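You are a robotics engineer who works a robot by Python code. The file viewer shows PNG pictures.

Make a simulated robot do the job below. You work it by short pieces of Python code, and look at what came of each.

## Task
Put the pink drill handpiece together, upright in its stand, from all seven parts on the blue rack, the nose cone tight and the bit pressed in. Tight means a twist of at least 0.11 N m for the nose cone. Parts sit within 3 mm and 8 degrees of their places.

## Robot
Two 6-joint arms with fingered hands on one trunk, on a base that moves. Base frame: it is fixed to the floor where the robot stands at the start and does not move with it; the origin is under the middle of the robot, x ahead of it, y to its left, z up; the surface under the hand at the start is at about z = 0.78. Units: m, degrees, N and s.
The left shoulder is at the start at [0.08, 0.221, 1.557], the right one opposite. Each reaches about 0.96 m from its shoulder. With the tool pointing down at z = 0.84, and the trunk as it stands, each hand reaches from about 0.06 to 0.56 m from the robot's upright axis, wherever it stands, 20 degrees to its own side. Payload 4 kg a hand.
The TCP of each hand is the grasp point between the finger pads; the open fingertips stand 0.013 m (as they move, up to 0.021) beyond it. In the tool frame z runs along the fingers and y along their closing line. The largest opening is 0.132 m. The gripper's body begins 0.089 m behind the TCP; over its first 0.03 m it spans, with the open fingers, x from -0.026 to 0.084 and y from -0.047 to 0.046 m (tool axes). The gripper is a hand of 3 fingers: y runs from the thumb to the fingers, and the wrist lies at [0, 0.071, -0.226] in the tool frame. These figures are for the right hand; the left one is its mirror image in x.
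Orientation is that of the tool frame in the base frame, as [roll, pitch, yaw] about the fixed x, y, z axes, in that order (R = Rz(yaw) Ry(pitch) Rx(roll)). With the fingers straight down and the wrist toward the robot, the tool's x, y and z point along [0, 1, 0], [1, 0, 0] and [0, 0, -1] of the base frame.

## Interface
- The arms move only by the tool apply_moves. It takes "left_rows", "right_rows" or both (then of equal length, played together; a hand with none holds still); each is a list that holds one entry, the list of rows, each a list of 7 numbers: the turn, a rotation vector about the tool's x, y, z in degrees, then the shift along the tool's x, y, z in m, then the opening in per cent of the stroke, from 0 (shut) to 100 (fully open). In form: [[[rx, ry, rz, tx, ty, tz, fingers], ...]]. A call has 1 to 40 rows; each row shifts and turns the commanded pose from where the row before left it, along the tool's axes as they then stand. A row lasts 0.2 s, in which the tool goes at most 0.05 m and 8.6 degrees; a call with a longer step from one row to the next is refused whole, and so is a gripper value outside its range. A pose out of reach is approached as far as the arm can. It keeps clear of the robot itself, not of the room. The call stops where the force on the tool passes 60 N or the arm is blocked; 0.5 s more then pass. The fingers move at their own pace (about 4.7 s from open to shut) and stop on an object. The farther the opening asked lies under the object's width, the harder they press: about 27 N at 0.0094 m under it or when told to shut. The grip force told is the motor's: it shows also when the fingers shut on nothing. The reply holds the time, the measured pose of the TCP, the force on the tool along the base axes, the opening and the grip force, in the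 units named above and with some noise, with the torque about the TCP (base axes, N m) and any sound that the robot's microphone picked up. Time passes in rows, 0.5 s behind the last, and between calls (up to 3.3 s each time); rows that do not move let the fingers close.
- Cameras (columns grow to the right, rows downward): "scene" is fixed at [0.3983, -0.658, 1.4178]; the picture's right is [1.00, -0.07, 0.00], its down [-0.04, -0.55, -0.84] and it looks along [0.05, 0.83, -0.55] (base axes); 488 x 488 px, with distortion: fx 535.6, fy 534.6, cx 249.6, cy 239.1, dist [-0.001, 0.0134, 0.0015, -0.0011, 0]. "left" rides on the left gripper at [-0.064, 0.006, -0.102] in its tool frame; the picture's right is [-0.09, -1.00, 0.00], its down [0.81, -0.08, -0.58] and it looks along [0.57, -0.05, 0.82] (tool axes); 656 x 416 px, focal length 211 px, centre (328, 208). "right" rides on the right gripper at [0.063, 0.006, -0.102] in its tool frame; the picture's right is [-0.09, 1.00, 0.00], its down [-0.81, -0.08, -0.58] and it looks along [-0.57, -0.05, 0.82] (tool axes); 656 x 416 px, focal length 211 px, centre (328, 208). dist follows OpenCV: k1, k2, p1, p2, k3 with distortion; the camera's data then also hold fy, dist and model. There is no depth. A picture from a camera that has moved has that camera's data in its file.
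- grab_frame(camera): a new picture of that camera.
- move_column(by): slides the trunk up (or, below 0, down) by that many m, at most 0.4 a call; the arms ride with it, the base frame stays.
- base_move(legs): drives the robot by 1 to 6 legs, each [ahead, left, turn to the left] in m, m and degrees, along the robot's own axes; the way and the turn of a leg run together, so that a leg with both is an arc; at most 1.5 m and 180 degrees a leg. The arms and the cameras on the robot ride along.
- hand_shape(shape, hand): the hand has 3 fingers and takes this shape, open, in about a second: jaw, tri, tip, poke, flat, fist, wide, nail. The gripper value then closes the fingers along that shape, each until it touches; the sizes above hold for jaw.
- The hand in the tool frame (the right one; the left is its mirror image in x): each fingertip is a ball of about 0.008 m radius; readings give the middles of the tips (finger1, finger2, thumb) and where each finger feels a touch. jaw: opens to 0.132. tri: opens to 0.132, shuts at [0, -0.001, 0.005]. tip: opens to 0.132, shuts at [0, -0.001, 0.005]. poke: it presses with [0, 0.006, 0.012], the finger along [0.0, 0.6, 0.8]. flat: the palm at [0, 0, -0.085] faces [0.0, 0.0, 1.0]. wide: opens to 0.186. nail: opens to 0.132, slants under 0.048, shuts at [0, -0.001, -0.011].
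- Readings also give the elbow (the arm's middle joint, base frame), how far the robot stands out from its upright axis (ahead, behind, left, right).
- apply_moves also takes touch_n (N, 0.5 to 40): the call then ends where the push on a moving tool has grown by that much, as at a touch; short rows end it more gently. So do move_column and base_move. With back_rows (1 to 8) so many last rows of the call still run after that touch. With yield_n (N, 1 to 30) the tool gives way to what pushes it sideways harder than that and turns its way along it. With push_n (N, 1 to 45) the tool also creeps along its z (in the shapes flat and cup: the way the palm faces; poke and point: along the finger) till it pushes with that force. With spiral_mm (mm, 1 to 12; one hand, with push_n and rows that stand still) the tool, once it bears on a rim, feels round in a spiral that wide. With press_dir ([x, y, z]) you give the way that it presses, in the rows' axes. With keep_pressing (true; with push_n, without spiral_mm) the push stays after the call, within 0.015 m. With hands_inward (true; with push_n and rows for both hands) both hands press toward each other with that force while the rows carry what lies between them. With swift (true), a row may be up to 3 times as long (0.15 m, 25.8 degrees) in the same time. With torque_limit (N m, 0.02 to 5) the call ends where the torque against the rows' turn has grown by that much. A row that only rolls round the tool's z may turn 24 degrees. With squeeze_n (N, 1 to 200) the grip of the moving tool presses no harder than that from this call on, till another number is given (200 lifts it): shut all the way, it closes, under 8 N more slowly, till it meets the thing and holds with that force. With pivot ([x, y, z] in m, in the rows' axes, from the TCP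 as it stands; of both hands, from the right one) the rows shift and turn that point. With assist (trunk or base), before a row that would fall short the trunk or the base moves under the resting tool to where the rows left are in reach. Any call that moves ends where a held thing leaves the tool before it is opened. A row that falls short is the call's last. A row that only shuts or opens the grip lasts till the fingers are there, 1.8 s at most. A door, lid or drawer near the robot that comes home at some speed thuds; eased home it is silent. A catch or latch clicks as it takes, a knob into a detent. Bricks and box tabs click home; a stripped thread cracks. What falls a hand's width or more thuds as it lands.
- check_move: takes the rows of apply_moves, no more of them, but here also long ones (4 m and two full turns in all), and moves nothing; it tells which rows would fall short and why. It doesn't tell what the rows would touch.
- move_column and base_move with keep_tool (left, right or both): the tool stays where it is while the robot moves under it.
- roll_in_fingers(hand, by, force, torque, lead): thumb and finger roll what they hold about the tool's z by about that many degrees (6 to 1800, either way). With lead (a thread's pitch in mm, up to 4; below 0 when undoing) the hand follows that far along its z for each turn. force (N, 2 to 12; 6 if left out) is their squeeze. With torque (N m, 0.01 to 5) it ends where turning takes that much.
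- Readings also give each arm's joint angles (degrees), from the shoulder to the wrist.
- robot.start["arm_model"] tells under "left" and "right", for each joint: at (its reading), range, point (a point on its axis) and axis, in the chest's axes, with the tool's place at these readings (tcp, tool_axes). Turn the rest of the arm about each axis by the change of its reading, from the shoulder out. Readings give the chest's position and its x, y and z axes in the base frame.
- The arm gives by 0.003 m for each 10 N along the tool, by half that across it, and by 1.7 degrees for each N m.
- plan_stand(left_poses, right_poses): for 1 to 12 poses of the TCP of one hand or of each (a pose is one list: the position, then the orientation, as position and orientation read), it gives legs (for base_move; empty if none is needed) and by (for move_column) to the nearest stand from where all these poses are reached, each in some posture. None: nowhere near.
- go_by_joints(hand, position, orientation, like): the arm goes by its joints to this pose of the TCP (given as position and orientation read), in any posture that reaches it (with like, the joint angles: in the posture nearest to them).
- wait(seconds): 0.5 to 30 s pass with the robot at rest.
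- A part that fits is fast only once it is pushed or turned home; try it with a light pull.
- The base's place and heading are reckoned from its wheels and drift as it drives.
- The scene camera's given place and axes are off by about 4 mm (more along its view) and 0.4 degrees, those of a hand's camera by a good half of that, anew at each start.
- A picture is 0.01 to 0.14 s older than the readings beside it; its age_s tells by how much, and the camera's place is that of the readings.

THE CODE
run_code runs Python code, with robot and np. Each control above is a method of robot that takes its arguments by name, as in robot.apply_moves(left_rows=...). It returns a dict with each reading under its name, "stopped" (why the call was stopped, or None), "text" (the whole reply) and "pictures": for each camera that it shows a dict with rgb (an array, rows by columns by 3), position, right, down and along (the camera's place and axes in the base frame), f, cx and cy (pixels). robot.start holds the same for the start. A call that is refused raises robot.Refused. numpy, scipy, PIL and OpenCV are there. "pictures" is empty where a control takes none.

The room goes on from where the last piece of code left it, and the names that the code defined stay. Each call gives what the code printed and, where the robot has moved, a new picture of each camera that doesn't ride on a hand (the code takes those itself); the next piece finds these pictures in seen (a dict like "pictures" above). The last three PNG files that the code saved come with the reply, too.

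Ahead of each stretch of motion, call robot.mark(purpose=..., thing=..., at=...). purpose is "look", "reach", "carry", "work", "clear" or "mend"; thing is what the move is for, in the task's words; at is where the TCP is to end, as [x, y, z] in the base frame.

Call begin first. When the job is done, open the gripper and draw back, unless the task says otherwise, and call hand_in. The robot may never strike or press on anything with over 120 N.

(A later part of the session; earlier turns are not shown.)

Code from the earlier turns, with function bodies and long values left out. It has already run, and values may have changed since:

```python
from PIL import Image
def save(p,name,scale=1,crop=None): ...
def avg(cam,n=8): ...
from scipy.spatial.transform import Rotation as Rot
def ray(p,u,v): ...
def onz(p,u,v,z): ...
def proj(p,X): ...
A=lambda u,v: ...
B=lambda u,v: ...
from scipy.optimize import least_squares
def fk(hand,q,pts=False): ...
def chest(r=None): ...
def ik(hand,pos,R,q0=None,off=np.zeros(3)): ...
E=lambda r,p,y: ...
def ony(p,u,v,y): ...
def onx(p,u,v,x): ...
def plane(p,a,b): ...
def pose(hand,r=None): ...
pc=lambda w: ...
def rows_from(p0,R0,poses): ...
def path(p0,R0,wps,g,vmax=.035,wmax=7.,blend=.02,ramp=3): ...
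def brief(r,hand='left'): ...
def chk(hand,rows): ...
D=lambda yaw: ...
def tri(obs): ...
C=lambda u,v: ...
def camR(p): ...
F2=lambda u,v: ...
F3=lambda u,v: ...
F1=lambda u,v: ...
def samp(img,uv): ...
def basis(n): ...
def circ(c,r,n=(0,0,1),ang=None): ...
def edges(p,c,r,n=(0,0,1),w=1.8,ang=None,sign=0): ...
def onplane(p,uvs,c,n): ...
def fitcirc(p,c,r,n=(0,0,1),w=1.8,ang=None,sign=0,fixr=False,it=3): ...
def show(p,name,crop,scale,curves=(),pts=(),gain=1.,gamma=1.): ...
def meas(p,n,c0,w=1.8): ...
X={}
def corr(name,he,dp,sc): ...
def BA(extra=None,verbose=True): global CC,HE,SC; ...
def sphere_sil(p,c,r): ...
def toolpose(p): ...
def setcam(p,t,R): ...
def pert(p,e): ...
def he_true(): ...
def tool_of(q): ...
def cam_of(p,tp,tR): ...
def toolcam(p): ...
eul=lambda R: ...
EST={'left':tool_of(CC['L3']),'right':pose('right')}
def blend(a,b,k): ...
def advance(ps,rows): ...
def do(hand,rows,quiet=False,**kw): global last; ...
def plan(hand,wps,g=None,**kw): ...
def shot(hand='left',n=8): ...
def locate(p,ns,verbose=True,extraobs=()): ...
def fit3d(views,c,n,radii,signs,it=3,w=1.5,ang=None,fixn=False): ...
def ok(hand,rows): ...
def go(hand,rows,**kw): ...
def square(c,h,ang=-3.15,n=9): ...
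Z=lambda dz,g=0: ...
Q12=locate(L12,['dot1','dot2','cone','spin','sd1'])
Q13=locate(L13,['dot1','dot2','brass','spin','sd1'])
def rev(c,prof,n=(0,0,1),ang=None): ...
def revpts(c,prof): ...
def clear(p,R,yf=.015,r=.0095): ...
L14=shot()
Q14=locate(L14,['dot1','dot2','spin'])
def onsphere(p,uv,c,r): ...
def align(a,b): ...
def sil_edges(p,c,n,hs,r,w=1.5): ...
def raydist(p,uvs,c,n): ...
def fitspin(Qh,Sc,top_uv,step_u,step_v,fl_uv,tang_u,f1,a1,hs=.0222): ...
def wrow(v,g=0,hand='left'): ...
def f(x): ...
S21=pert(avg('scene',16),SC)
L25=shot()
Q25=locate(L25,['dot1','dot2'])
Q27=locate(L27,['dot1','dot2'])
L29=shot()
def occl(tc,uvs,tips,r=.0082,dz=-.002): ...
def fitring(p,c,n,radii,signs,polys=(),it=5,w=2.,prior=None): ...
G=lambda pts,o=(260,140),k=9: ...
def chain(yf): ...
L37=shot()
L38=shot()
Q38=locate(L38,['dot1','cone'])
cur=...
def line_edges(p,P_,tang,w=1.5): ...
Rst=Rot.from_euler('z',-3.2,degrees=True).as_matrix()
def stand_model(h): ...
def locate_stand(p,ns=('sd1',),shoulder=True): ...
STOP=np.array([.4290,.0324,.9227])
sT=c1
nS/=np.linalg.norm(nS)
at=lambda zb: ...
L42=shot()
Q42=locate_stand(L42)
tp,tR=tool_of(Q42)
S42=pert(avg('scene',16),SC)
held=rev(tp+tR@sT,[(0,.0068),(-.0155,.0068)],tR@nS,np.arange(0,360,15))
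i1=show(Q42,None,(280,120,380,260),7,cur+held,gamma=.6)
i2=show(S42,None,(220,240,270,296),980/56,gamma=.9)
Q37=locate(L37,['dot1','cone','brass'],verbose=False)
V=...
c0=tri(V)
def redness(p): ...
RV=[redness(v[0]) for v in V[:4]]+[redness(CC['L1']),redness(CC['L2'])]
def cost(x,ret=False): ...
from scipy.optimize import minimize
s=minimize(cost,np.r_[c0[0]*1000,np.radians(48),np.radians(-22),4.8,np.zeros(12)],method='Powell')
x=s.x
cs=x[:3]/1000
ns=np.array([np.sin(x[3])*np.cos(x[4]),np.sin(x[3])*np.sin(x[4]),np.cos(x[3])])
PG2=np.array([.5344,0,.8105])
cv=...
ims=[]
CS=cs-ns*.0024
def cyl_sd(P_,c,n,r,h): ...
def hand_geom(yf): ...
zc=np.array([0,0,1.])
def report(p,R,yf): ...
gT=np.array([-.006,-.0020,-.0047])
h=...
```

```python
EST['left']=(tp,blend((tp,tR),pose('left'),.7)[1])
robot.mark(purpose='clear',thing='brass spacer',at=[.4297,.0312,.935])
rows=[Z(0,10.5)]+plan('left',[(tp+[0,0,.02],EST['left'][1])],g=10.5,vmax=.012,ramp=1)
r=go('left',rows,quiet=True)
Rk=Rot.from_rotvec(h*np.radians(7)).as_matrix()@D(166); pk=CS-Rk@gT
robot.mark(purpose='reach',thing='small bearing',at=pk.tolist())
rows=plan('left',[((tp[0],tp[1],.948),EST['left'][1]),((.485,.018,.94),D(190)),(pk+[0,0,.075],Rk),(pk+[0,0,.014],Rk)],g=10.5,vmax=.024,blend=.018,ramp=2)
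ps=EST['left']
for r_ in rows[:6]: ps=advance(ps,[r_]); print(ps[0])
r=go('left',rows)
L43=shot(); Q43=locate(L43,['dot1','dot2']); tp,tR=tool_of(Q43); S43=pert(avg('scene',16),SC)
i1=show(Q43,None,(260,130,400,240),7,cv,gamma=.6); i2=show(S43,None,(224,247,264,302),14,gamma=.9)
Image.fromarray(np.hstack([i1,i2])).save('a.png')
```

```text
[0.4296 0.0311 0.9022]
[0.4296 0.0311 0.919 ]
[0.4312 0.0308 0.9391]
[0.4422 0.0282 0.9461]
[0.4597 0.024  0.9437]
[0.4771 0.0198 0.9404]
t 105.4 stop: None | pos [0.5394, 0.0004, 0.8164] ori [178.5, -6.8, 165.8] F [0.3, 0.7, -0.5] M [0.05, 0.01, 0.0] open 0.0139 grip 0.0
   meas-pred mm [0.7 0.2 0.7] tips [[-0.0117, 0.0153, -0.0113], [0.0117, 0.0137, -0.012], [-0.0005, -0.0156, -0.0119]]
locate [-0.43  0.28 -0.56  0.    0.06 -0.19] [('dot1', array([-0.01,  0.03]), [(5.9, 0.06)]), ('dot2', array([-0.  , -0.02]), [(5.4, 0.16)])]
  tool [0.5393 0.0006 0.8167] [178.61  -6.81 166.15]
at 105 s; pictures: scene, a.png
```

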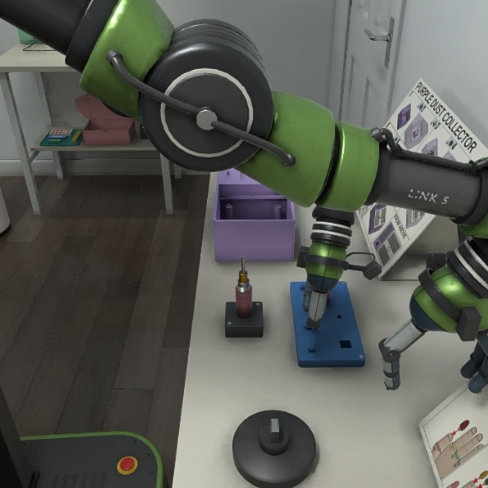

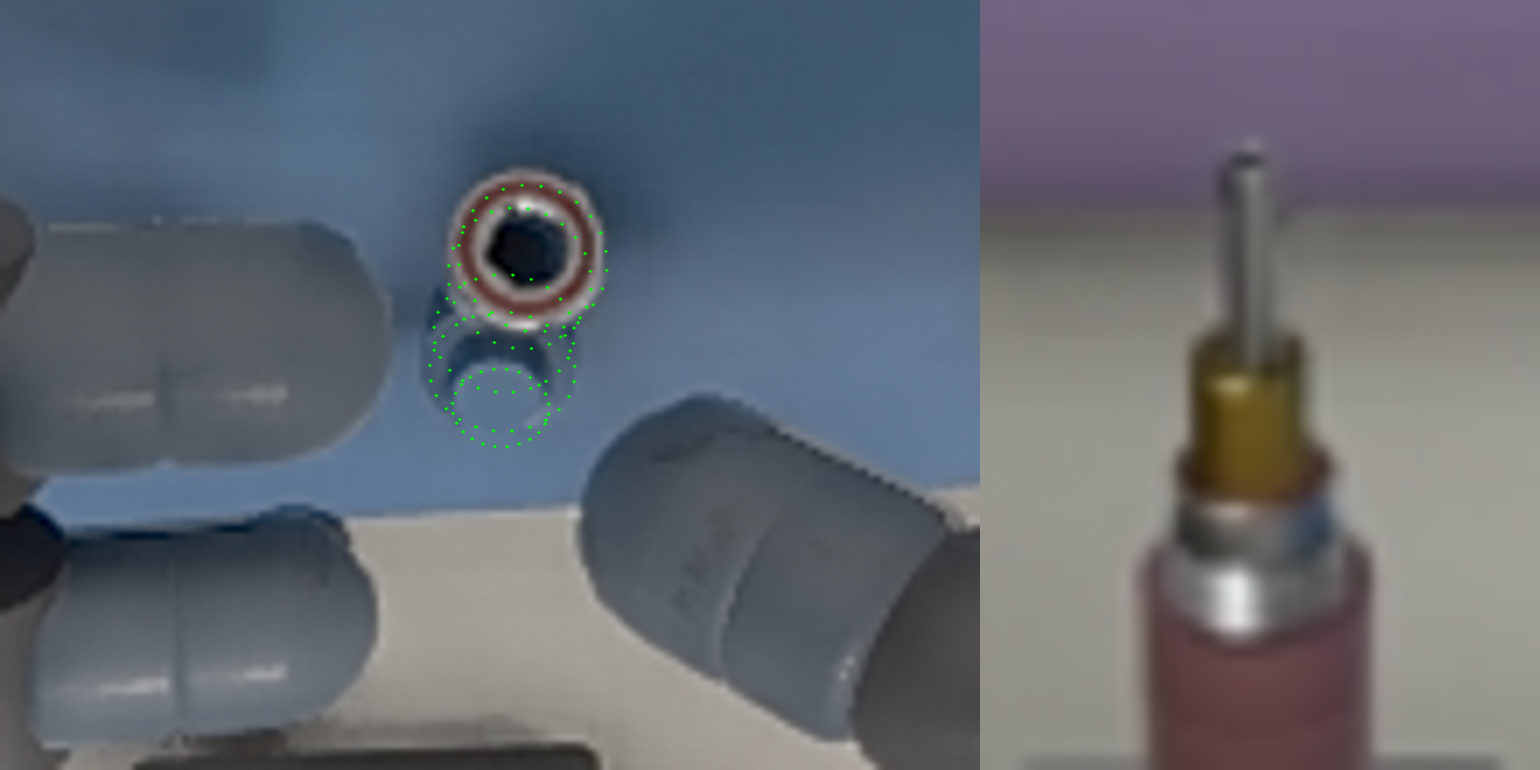

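```python
def ringcentre(Q,c,n,r=.00472):
    p=redness(Q); base=proj(Q,circ(c,r,n))
    s=minimize(lambda d:-samp(p['rgb'],base+d)[:,0].mean(),[0.,0.],method='Powell'); return proj(Q,c)+s.x,s.x,-s.fun
print(ringcentre(Q43,cs,ns))
SK=np.array([.5885,-.0419,.7997]); SK2=np.array([.5917,.0228,.7997])
show(Q43,'a.png',(0,0,656,300),2.4,[square(SK,.0085),square(SK2,.0035,n=3),circ(X['dot1'],.003),circ(X['dot2'],.003),circ(X['cone'],.006),circ(np.array([.5336,-.0512,.8119]),.003)],gamma=.6);
```

```text
(array([335.242 , 165.3246]), array([-0.8815, -1.454 ]), np.float64(22.62317033362986))
at 105 s; pictures: a.png
```

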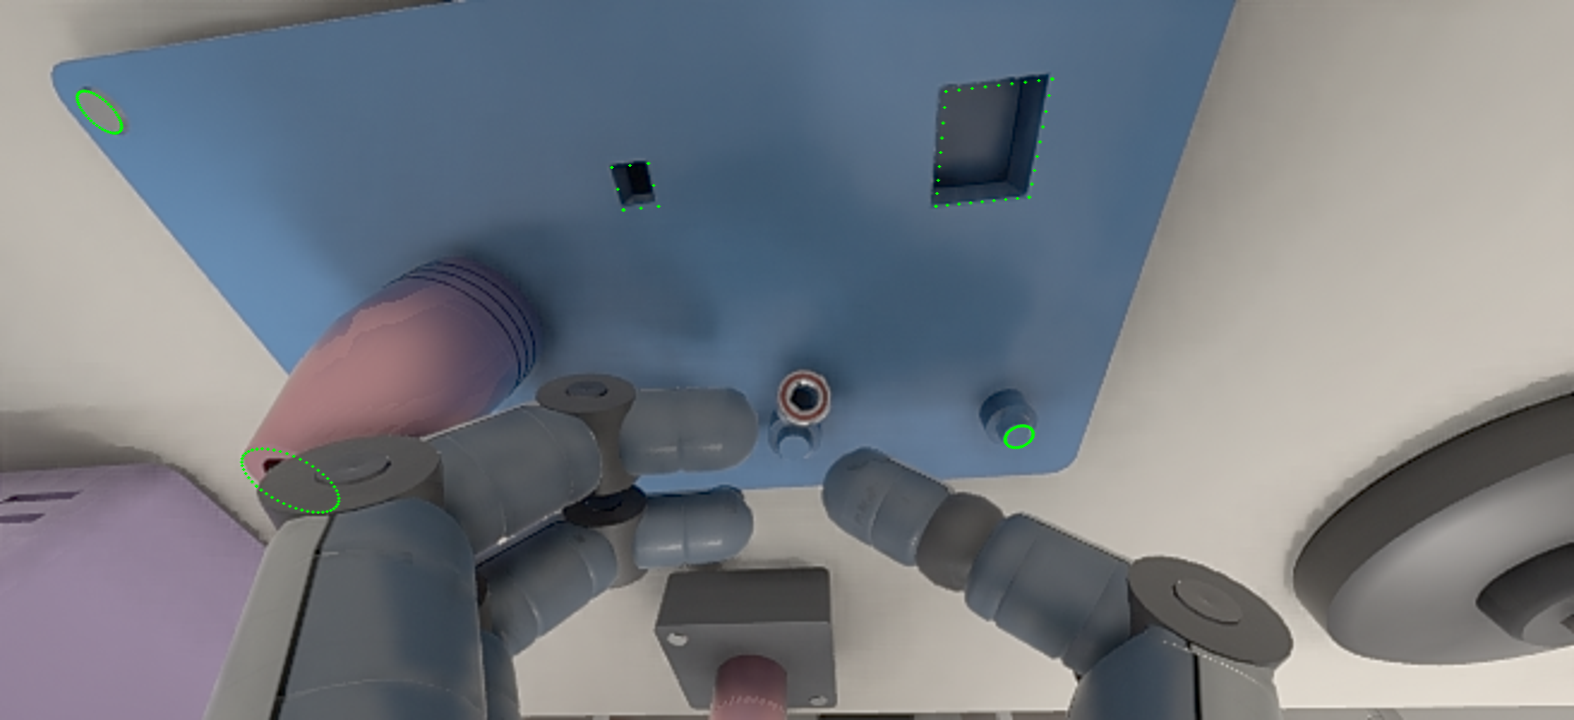

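```python
def seg(a,b,n):
    a=np.array(a);b=np.array(b); return a+np.outer(np.linspace(0,1,n),b-a),np.tile((b-a)/np.linalg.norm(b-a),(n,1))
RK=[]
ux,uy=Rst[:,0],Rst[:,1]
for s_ in(1,-1):
    RK+=[seg(SK+s_*.0086*ux-.007*uy,SK+s_*.0086*ux+.007*uy,8),seg(SK+s_*.0086*uy-.007*ux,SK+s_*.0086*uy+.007*ux,8)]
d1=np.r_[X['dot1'][:2],.7997]; d2=np.r_[X['dot2'][:2],.7997]
near=onz(Q12,210+900/7.5,120+707/7.5,.7997); wd=(d1-near)@ux; print(wd)
RK+=[seg(d1-wd*ux,d2-wd*ux,50),seg(d2-.007*uy,d2-.007*uy-(wd-.008)*ux,25),seg(d1+.007*uy,d1+.007*uy-(wd-.008)*ux,25)]
RK2=[]
for P_,T in RK:
    nrm=np.cross(zc,T[0]); offs=[];ss=[]
    for Q in(Q12,CC['L1'],CC['L2'],Q13):
        e,nn,m,k=line_edges(Q,P_,T); k&=m>1
        if Q is not Q12 and Q is not Q13 and len(P_)==8: continue
        if k.sum(): offs+=list((onplane(Q,e[k],P_[0],zc)-P_[k])@nrm); ss+=list(np.linspace(-1,1,len(P_))[k])
    offs=np.array(offs)*1000; ss=np.array(ss)
    x=least_squares(lambda x:np.r_[x[0]+x[1]*ss-offs,x[1]*(10 if len(P_)==8 else 0)],[np.median(offs),0],loss='cauchy',f_scale=.2).x; print(np.round(x,2),len(offs))
    RK2.append((P_+np.outer(x[0]+x[1]*np.linspace(-1,1,len(P_)),nrm)/1000,T))
RKP=np.concatenate([a for a,b in RK2]); RKT=np.concatenate([b for a,b in RK2])
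def locate_rack(p,ns=('dot1',)):
    q0=cam_of(p,*blend(p['est'],toolpose(p),.4)); q=locate(p,list(ns),verbose=False); ob=q['obs']
    for it in range(3):
        e,nn,m,k=line_edges(q,RKP,RKT,2.2 if it==0 else 1.3); k&=(m>1)&(e[:,0]>4)&(e[:,0]<652)&(e[:,1]>4)
        def f(x):
            qq=pert(q0,x); return np.concatenate([(proj(qq,X[n])-uv)/.2 for n,uv in ob]+[((proj(qq,RKP)-e)*nn).sum(1)[k]/.35,x/np.r_[.8,.8,.8,.13,.13,.13]])
        s=least_squares(f,np.zeros(6),loss='soft_l1',f_scale=1); s=least_squares(f,s.x,loss='cauchy',f_scale=1.2); q=pert(q0,s.x)
    t,R=tool_of(q); print('rack locate',np.round(s.x,2),k.sum(),np.median(np.abs(s.fun)).round(2),'tool',t,eul(R)); return q
Q43=locate_rack(L43); tp,tR=tool_of(Q43); print(ringcentre(Q43,cs,ns))
Q25r=locate_rack(L25,('dot2',)); Q14r=locate_rack(L14,('dot1','dot2')); Q38r=locate_rack(L38,('dot1','cone')); Q29r=locate_rack(L29,('dot1','dot2'))
o=[(Q,ringcentre(Q,cs,ns)[0]) for Q in(Q43,Q25r,Q14r,Q38r,Q12)]; print(tri(o),cs)
```

```text
0.09613889633926447
[-0.05 -0.  ] 16
[0.36 0.  ] 16
[0.45 0.  ] 16
[-0.08  0.  ] 16
[-1.4   0.04] 141
[-0.37  0.04] 81
[ 0.51 -0.  ] 72
rack locate [-0.43  1.26 -1.02  0.05  0.07  0.05] 94 0.31 tool [0.539  0.0006 0.8177] [178.78  -6.75 165.96]
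(array([335.2447, 165.3662]), array([-0.6354,  0.0327]), np.float64(22.461557796281927))
rack locate [-1.86 -0.53 -1.14 -0.04  0.77 -0.17] 89 0.56 tool [ 0.5464 -0.0402  0.8324] [-179.6     0.19 -166.34]
rack locate [ 0.05  0.12 -0.03 -0.15 -0.06  0.09] 85 0.31 tool [0.598  0.0222 0.8229] [179.96  -0.25 164.66]
rack locate [ 0.06  0.11 -0.27 -0.07  0.06 -0.02] 51 0.33 tool [0.5885 0.1003 0.7987] [ 175.4    -0.03 -149.9 ]
rack locate [-0.9  -0.01 -0.39 -0.04 -0.06  0.05] 74 0.3 tool [ 0.5957 -0.0125  0.7962] [ 177.39   -0.07 -170.19]
(array([ 0.5464, -0.004 ,  0.8075]), array([0.1, 0.1, 0.1, 0. , 0.1])) [ 0.5462 -0.0042  0.8071]
at 105 s; pictures: none, as the robot has not moved
```

```python
cs=tri(o)[0]; CS=cs-ns*.0024; EST['left']=(tp,tR)
pk=CS-[0,0,.0005]-Rk@gT; print(pk,report(pk,Rk,.0148))
r=go('left',plan('left',[(pk,Rk)],vmax=.005,ramp=1),touch_n=2.5)
L44=shot(); Q44=locate_rack(L44); tp,tR=tool_of(Q44); print(ringcentre(Q44,cs,ns)); print(tR.T@(CS-tp),report(tp,tR,.0093))
cv=[circ(cs,.0062,ns,np.arange(0,360,15))]+rev(PG2,[(0,.004)],ang=np.arange(0,360,15))
g_=hand_geom(.0148)
show(Q44,'a.png',(280,140,390,230),12,cv+[tp+g_[k][0][::8]@tR.T for k in('nearnail','farnail','thumbnail')]+[sphere_sil(Q44,tp+tR@g_[k][0][0],.008) for k in('nearball','farball','thumbball')],gamma=.55);
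```

```text
[0.5388 0.0004 0.8016] {'nearball': (4.6, 11.1, 5.2), 'nearnail': (5.4, 9.9, 3.8), 'farball': (11.0, 6.1, 8.0), 'farnail': (11.1, 5.4, 6.7), 'thumbball': (3.1, 4.9, 8.8), 'thumbnail': (5.6, 6.2, 4.1)}
t 106.9 stop: None | pos [0.5406, -0.0009, 0.8003] ori [178.6, -6.5, 165.9] F [0.1, -0.1, -0.3] M [0.01, -0.01, 0.02] open 0.0139 grip 0.0
   meas-pred mm [ 1.8 -1.3 -1.3] tips [[-0.0117, 0.0153, -0.0113], [0.0117, 0.0137, -0.012], [-0.0005, -0.0156, -0.0119]]
rack locate [ 0.19 -0.18  0.21  0.1  -0.01  0.14] 78 0.31 tool [ 0.5394 -0.0003  0.8004] [178.84  -6.63 165.88]
(array([333.0359, 184.4525]), array([-0.4753, -0.1541]), np.float64(29.820829773522444))
[-0.0051 -0.0015 -0.0063] {'nearball': (-0.1, 7.9, 3.9), 'nearnail': (-0.2, 7.2, 2.6), 'farball': (6.5, 0.4, 6.7), 'farnail': (8.0, -0.4, 5.4), 'thumbball': (-1.3, 0.8, 7.7), 'thumbnail': (0.8, 1.1, 3.0)}
at 107 s; pictures: scene, a.png
```

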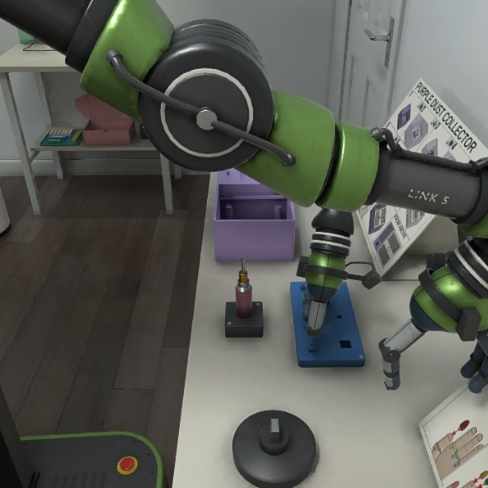

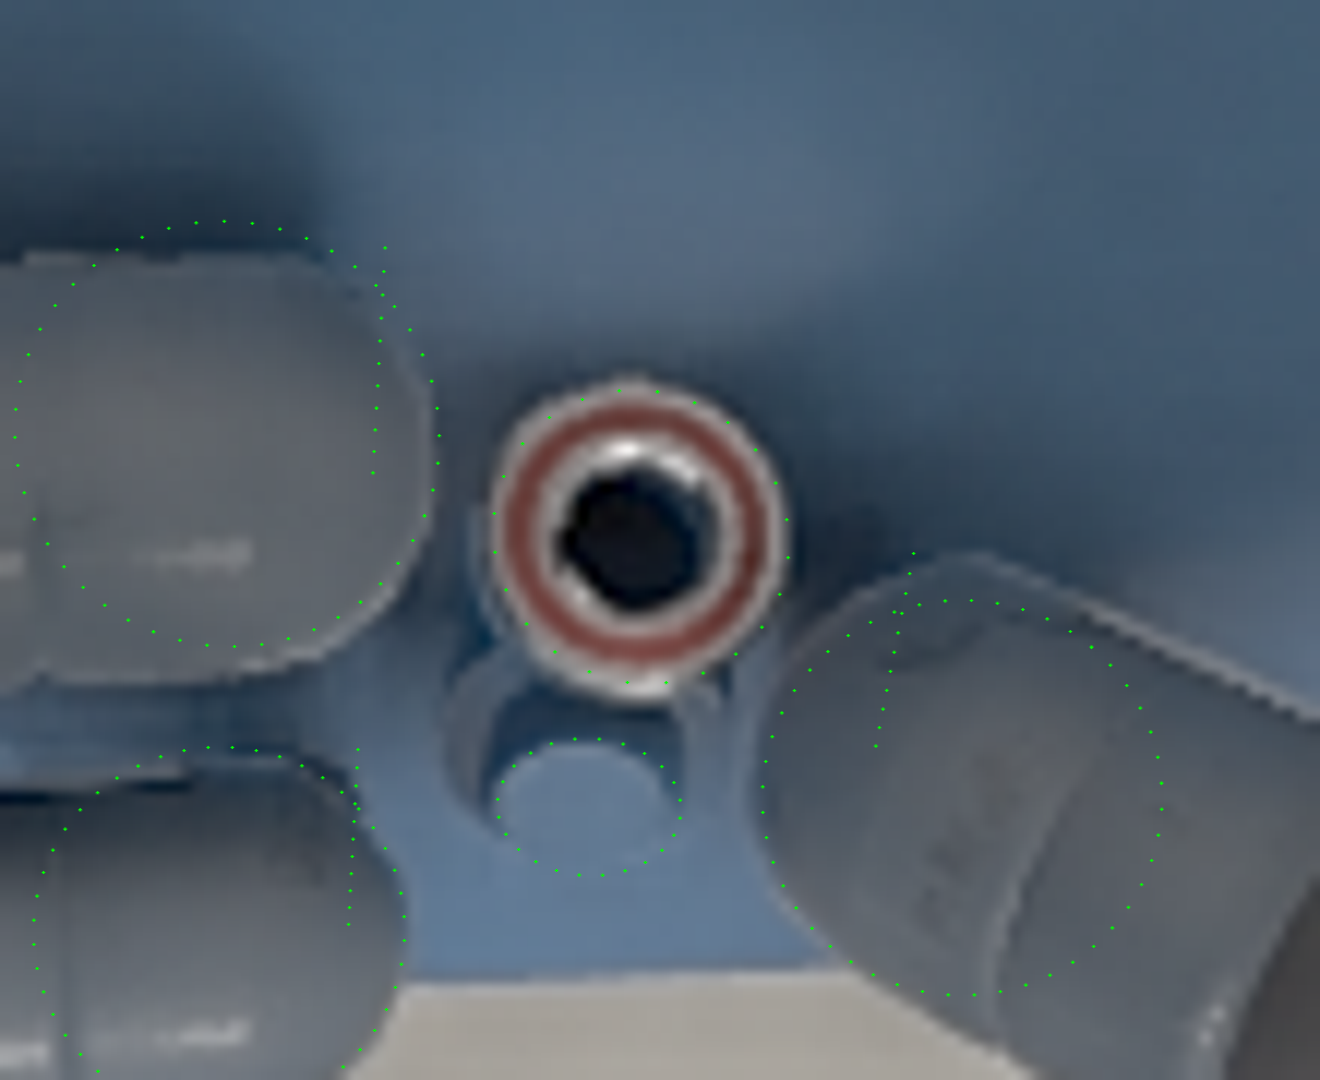

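```python
EST['left']=(tp,tR)
r=go('left',[[0,0,0,.0009,.0006,-.0014,10.5]])
L45=shot(); Q45=locate_rack(L45); tp,tR=tool_of(Q45); print(ringcentre(Q45,cs,ns)); print(tR.T@(CS-tp),report(tp,tR,.0095))
```

```text
t 107.7 stop: None | pos [0.538, 0.0005, 0.8001] ori [178.5, -6.5, 165.9] F [0.4, -0.1, -0.2] M [0.03, 0.02, 0.01] open 0.0139 grip 0.1
   meas-pred mm [-0.9  0.1 -1.8] tips [[-0.0117, 0.0153, -0.0113], [0.0117, 0.0137, -0.012], [-0.0005, -0.0156, -0.0119]]
rack locate [-0.39 -0.25  0.28 -0.03  0.04  0.06] 81 0.32 tool [0.5384 0.0008 0.8014] [178.84  -6.61 165.85]
(array([334.9319, 181.2029]), array([-0.5238, -0.228 ]), np.float64(32.07548513807413))
[-0.0065 -0.0023 -0.0054] {'nearball': (0.3, 7.8, 4.9), 'nearnail': (0.4, 6.5, 3.6), 'farball': (8.4, 2.2, 7.7), 'farnail': (9.3, 1.1, 6.4), 'thumbball': (-0.4, 0.5, 8.7), 'thumbnail': (0.1, 0.7, 4.0)}
at 108 s; pictures: scene
```

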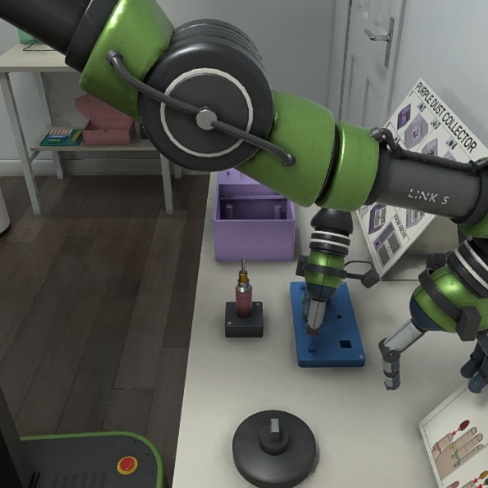

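```python
EST['left']=(tp,tR)
r=go('left',[Z(0,1.0)]*3,squeeze_n=3.5)
L46=shot(); Q46=locate_rack(L46); tp,tR=tool_of(Q46); print(ringcentre(Q46,cs,ns))
show(Q46,'a.png',(280,140,390,230),12,cv,gamma=.55);
```

```text
t 109.1 stop: None | pos [0.5375, 0.0002, 0.8001] ori [178.5, -6.5, 165.9] F [-2.3, -1.3, -0.5] M [-0.03, -0.05, -0.01] open 0.0015 grip 3.7
   meas-pred mm [-0.9 -0.6 -1.3] tips [[-0.0122, 0.0103, -0.0113], [0.0116, 0.0078, -0.0094], [0.0001, -0.0095, -0.0116]]
   > left_mean force: [-0.55, -0.44, 0.16]
   > left_touch: [[-0.0067, 0.0041, -0.004], [0.0069, 0.002, -0.003], [0.0015, -0.0072, -0.0032]]
   > right_mean force: [-0.23, 0.16, -0.14]
rack locate [-0.19 -0.18  0.09 -0.07  0.07  0.02] 76 0.52 tool [0.5379 0.0005 0.8014] [178.82  -6.65 165.89]
(array([334.7737, 177.9274]), array([ 0.0036, -2.7804]), np.float64(15.322292599008101))
at 109 s; pictures: scene, a.png
```

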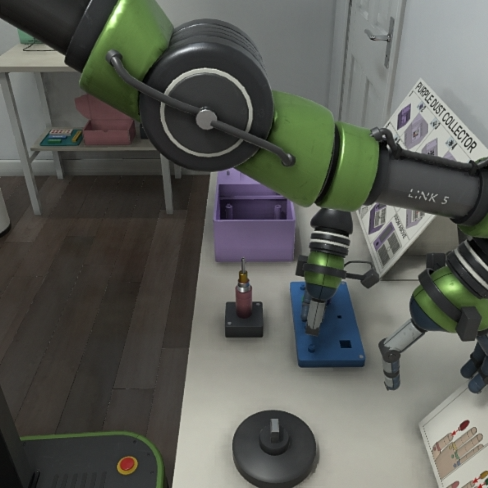

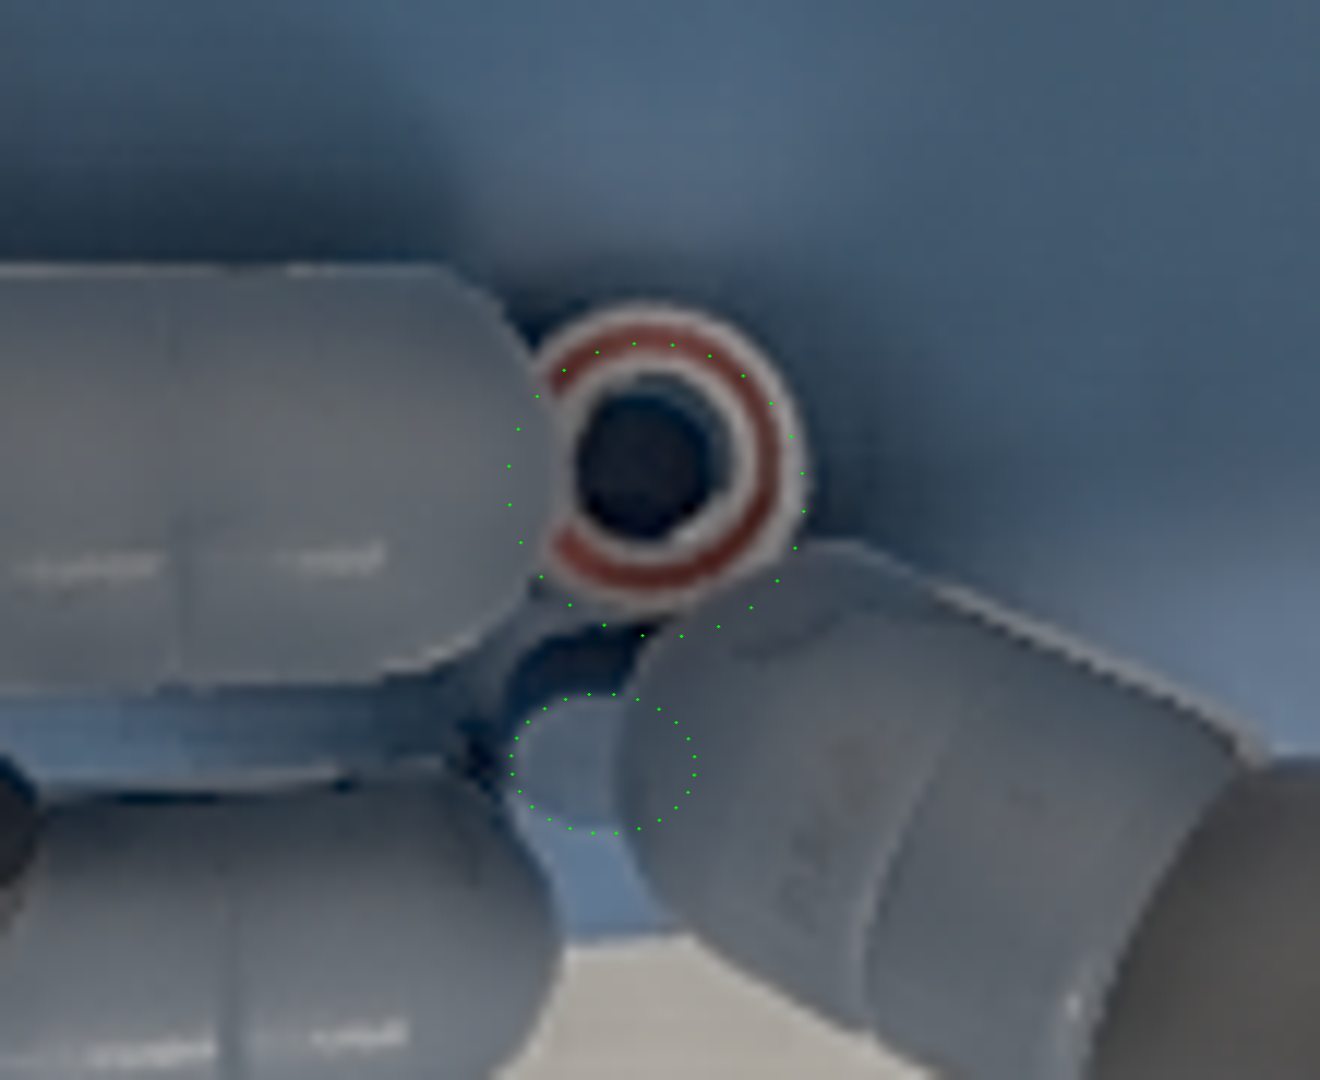

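```python
EST['left']=(tp,tR)
robot.mark(purpose='carry',thing='small bearing, onto the spindle',at=[.428,.034,.905])
aw=np.array([np.cos(np.radians(-21)),np.sin(np.radians(-21)),0])
r=go('left',[wrow(aw*.0012+zc*.0002,1.),wrow(aw*.0018+zc*.0005,1.),wrow(aw*.003+zc*.0015,1.),wrow(aw*.006+zc*.002,1.),wrow(aw*.006+zc*.002,1.)])
L47=shot(); Q47=locate_rack(L47); tp,tR=tool_of(Q47)
show(Q47,'a.png',(280,140,390,230),12,gamma=.55);
```

```text
t 111.3 stop: None | pos [0.5555, -0.0071, 0.8064] ori [178.5, -6.5, 165.9] F [-0.3, 0.4, -0.1] M [-0.01, -0.02, 0.0] open 0.0008 grip 2.8
   meas-pred mm [ 0.8 -1.2 -1.2] tips [[-0.012, 0.0114, -0.0109], [0.0123, 0.0053, -0.012], [-0.0005, -0.0084, -0.0116]]
   > left_touch: [[-0.0071, 0.005, -0.0034], -, [-0.0053, -0.0055, -0.0026]]
rack locate [-1.05  0.12  0.03  0.05  0.15  0.07] 81 0.29 tool [ 0.555  -0.0054  0.807 ] [178.87  -6.59 165.92]
at 111 s; pictures: scene, a.png
```

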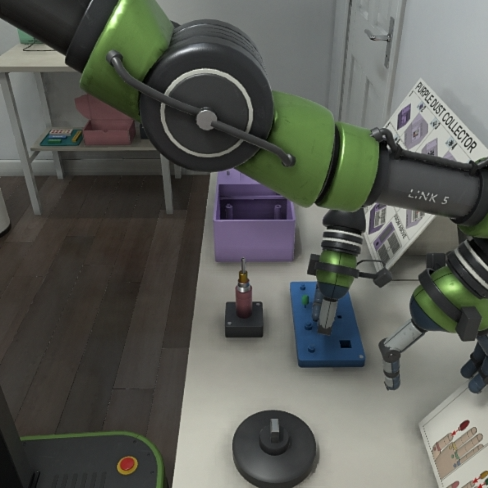

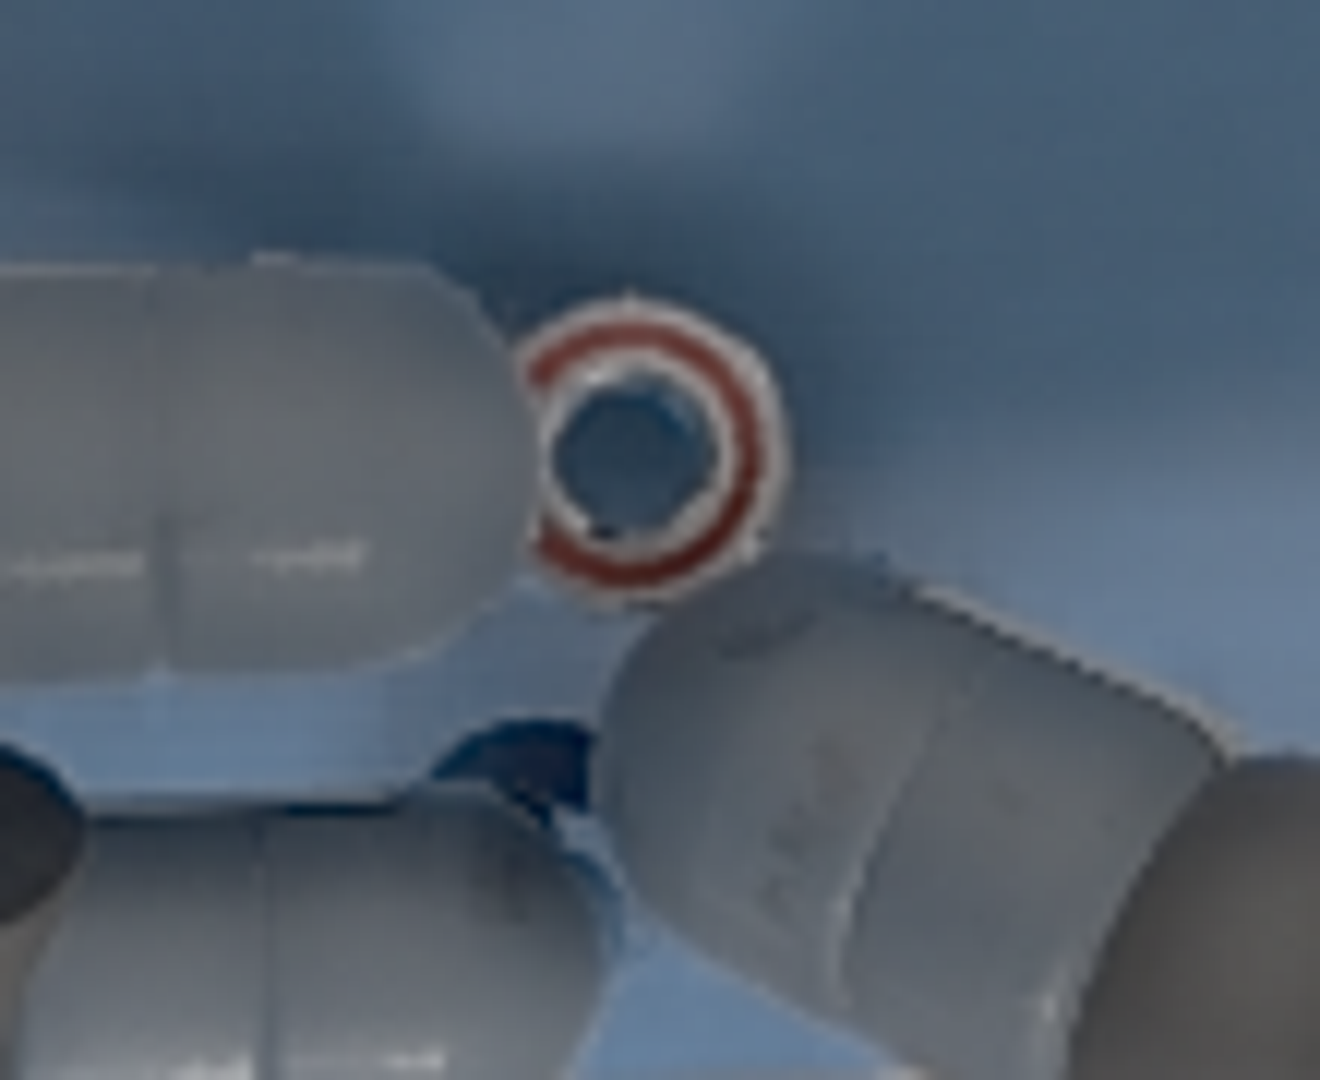

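```python
EST['left']=(tp,tR)
tc=toolcam(L47); o_,d_=ray(tc,280+632/12,140+456/12)
mT=o_+d_*(-.005-o_[2])/d_[2]; nM=-d_; print(mT,nM)
RS=[fitcirc(tc,mT+nM*.0024,r,nM,sign=s,w=1.,ang=np.arange(90,230,5))[1] for r,s in((.0065,-1),(.0055,1),(.0045,-1),(.0037,1))]; print(RS)
Ru=Rot.from_euler('z',10,degrees=True).as_matrix()@align(tR@nM,zc).as_matrix()@tR
hov=STOP+[0,0,.011]-Ru@mT; print(hov,eul(Ru),ik('left',hov,Ru))
low=min(((hov+P_@Ru.T)[:,2].min()-r_) for P_,r_ in hand_geom(.009).values()); print('lowest',low)
rows=plan('left',[(tp+[0,0,.06],tR),(hov+[.055,-.015,.026],Ru),(hov+[0,0,.020],Ru),(hov,Ru)],vmax=.022,wmax=5,blend=.018,ramp=3)
ps=EST['left']; mn=9
for r_ in rows:
    ps=advance(ps,[r_]); mn=min(mn,min(cyl_sd(ps[0]+P_@ps[1].T,STOP-[0,0,.025],zc,.004,.05).min()-rr for P_,rr in hand_geom(.009).values()))
print(mn); assert mn>.004
r=go('left',rows)
L48=shot(); Q48=locate_stand(L48); tp,tR=tool_of(Q48); S48=pert(avg('scene',16),SC)
print('bearing',tp+tR@mT,tR@nM)
i1=show(Q48,None,(270,120,400,240),8,[circ(STOP,.0028),circ(X['sd1'],.003),circ(X['sd2'],.003)],gamma=.6); i2=show(S48,None,(220,230,270,290),16,gamma=.9)
Image.fromarray(np.hstack([i1,i2[:960]])).save('a.png')
```

```text
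[-0.0088 -0.0011 -0.005 ] [-0.4543  0.0616 -0.8887]
[np.float64(0.0064407907521404585), np.float64(0.005452517500978016), np.float64(0.004132615716880877), np.float64(0.0030881754478380825)]
[0.4235 0.0343 0.9253] [176.04  27.02 175.4 ] (array([-26.7209, -16.5049,   0.    , 114.2879,  27.2746, -62.6713,  98.2365]), np.float64(8.126003434791914e-13))
lowest 0.9212430431289602
0.00743836967009876
t 115.9 stop: None | pos [0.4259, 0.0335, 0.9268] ori [175.8, 26.7, 175.4] F [-0.3, 0.8, -0.3] M [0.02, 0.0, 0.03] open 0.0015 grip 3.1
   meas-pred mm [ 2.4 -0.8  1.5] tips [[-0.012, 0.0098, -0.0107], [0.0121, 0.0067, -0.012], [0.0003, -0.0092, -0.0112]]
   > left_touch: [[-0.0073, 0.0046, -0.0039], -, [-0.0052, -0.0058, -0.0027]]
stand locate [ 0.39 -1.69 -0.65  0.09  0.06  0.06 31.74] 35 24 tool [0.4252 0.0338 0.9264] [176.02  26.93 175.39]
bearing [0.4307 0.0319 0.9348] [ 0.0015 -0.0004  1.    ]
at 116 s; pictures: scene, a.png
```

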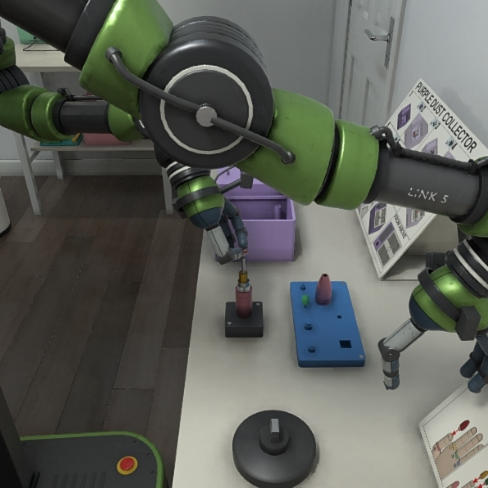

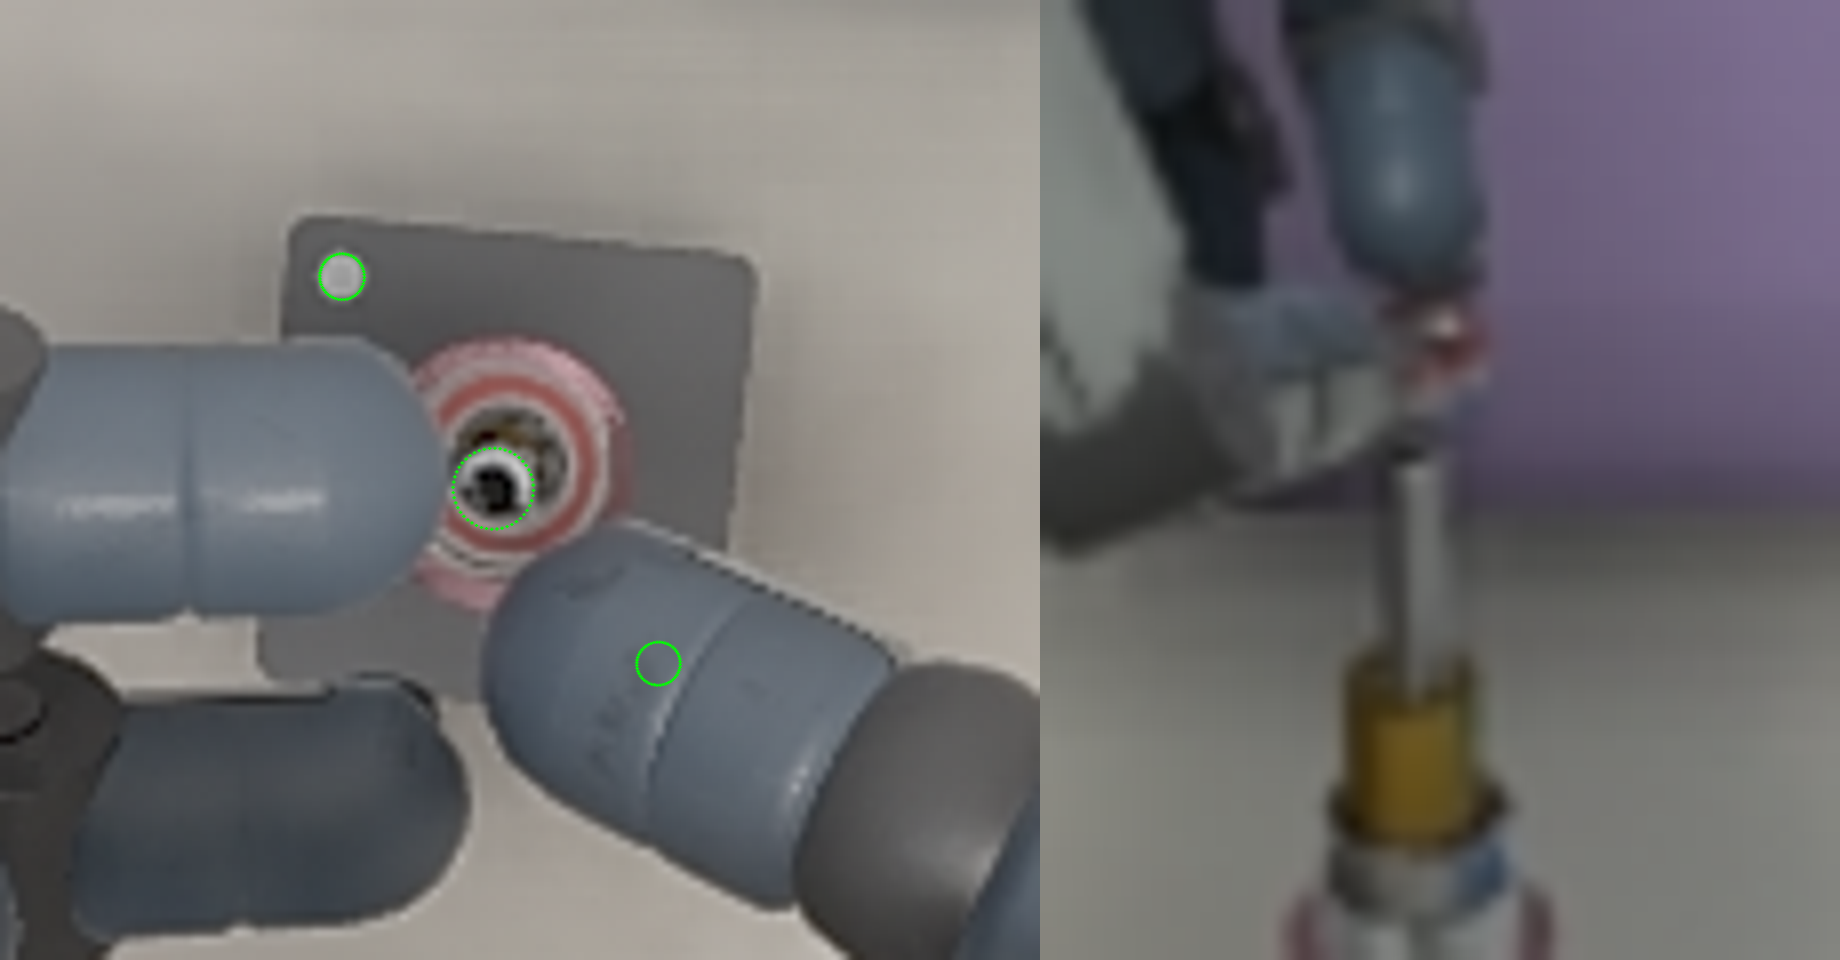

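```python
EST['left']=(tp,tR)
def held_ring(L,c):
    tc=toolcam(L); p=redness(tc); base=proj(tc,circ(c+nM*.0024,.00478,nM,np.r_[np.arange(0,235,5),np.arange(310,360,5)]))
    rs=[fitcirc(p,c+nM*.0024,r,nM,sign=s,w=1.3,ang=np.arange(-25,215,5)) for r,s in((.0055,-1),(.0041,1))]
    print('   ring',[(np.round(proj(tc,a),2),round(b*2000,2),round(e,2)) for a,b,e in rs]); return (rs[0][0]+rs[1][0])/2-nM*.0024
tc=toolcam(L48); print(proj(tc,circ(mT,.005,nM,[0,90,180,270])))
o_,d_=ray(tc,333.75,177.9); mT=o_+d_*(-.005-o_[2])/d_[2]
mT=held_ring(L48,mT); print(mT)
sh=fitcirc(Q48,STOP,.0016,sign=1,w=1.2); print(sh)
show(Q48,'a.png',(315,160,350,195),24,[circ(sh[0],sh[1]),circ(tp+tR@(mT+nM*.0024),.0055),circ(tp+tR@(mT+nM*.0024),.0041)],gamma=.7);
```

```text
[[331.4697 187.9693]
 [342.6044 179.1859]
 [333.88   167.895 ]
 [322.7337 176.8146]]
   ring [(array([333.53, 178.33]), np.float64(10.95), np.float64(0.04)), (array([333.54, 178.14]), np.float64(8.16), np.float64(0.02))]
[-0.0088 -0.0016 -0.0051]
(array([0.4287, 0.0324, 0.9227]), np.float64(0.0018825916598981965), np.float64(0.05309290985717904))
at 116 s; pictures: a.png
```

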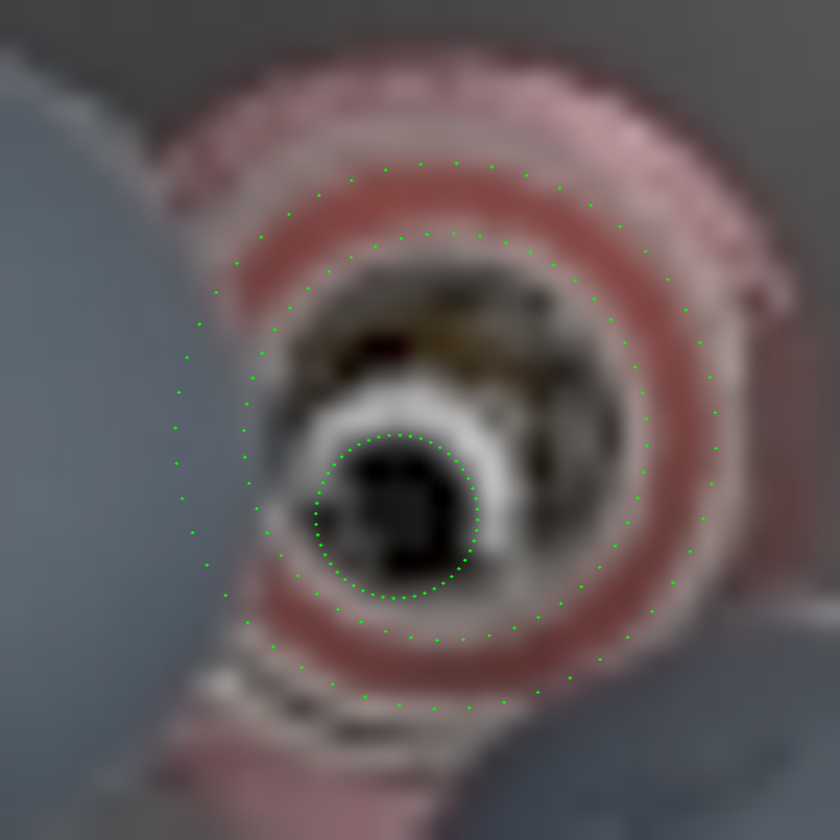

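```python
STOP=np.array([.4288,.0324,.9227])
dv=np.array([STOP[0],STOP[1],.9275])-(tp+tR@mT); print(dv)
r=go('left',[wrow(dv*[.7,.7,.4],1.),wrow(dv*[.3,.3,.4],1.),wrow(dv*[0,0,.2],1.)])
L49=shot(); Q49=locate_stand(L49,shoulder=False); tp,tR=tool_of(Q49); S49=pert(avg('scene',16),SC)
mT=held_ring(L49,mT); sh=fitcirc(Q49,STOP,.0016,sign=1,w=1.8); print(sh,tp+tR@mT)
i1=show(Q49,None,(315,160,350,195),24,[circ(sh[0],sh[1]),circ(tp+tR@(mT+nM*.0024),.0055)],gamma=.7); i2=show(S49,None,(228,240,258,270),28,gamma=.9)
Image.fromarray(np.hstack([i1,i2])).save('a.png')
```

```text
[-0.0018  0.001  -0.0073]
t 116.8 stop: None | pos [0.4221, 0.0346, 0.9187] ori [175.8, 26.7, 175.3] F [0.0, 0.7, 0.0] M [0.01, -0.01, 0.0] open 0.0015 grip 2.6
   meas-pred mm [-1.3 -0.1 -0.4] tips [[-0.012, 0.0098, -0.0107], [0.0121, 0.0067, -0.012], [0.0003, -0.0092, -0.0112]]
   > left_touch: [[-0.0074, 0.0048, -0.0033], -, [-0.005, -0.0056, -0.0033]]
stand locate [ 0.65 -1.28  0.1   0.06  0.07 -0.02 31.67] 35 0 tool [0.4238 0.0338 0.9186] [175.98  26.89 175.44]
   ring [(array([333.42, 178.24]), np.float64(11.02), np.float64(0.06)), (array([333.52, 178.16]), np.float64(8.15), np.float64(0.0))]
(array([0.4292, 0.0324, 0.9227]), np.float64(0.0018528100959535043), np.float64(0.0366728871439475)) [0.4292 0.0314 0.927 ]
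at 117 s; pictures: scene, a.png
```

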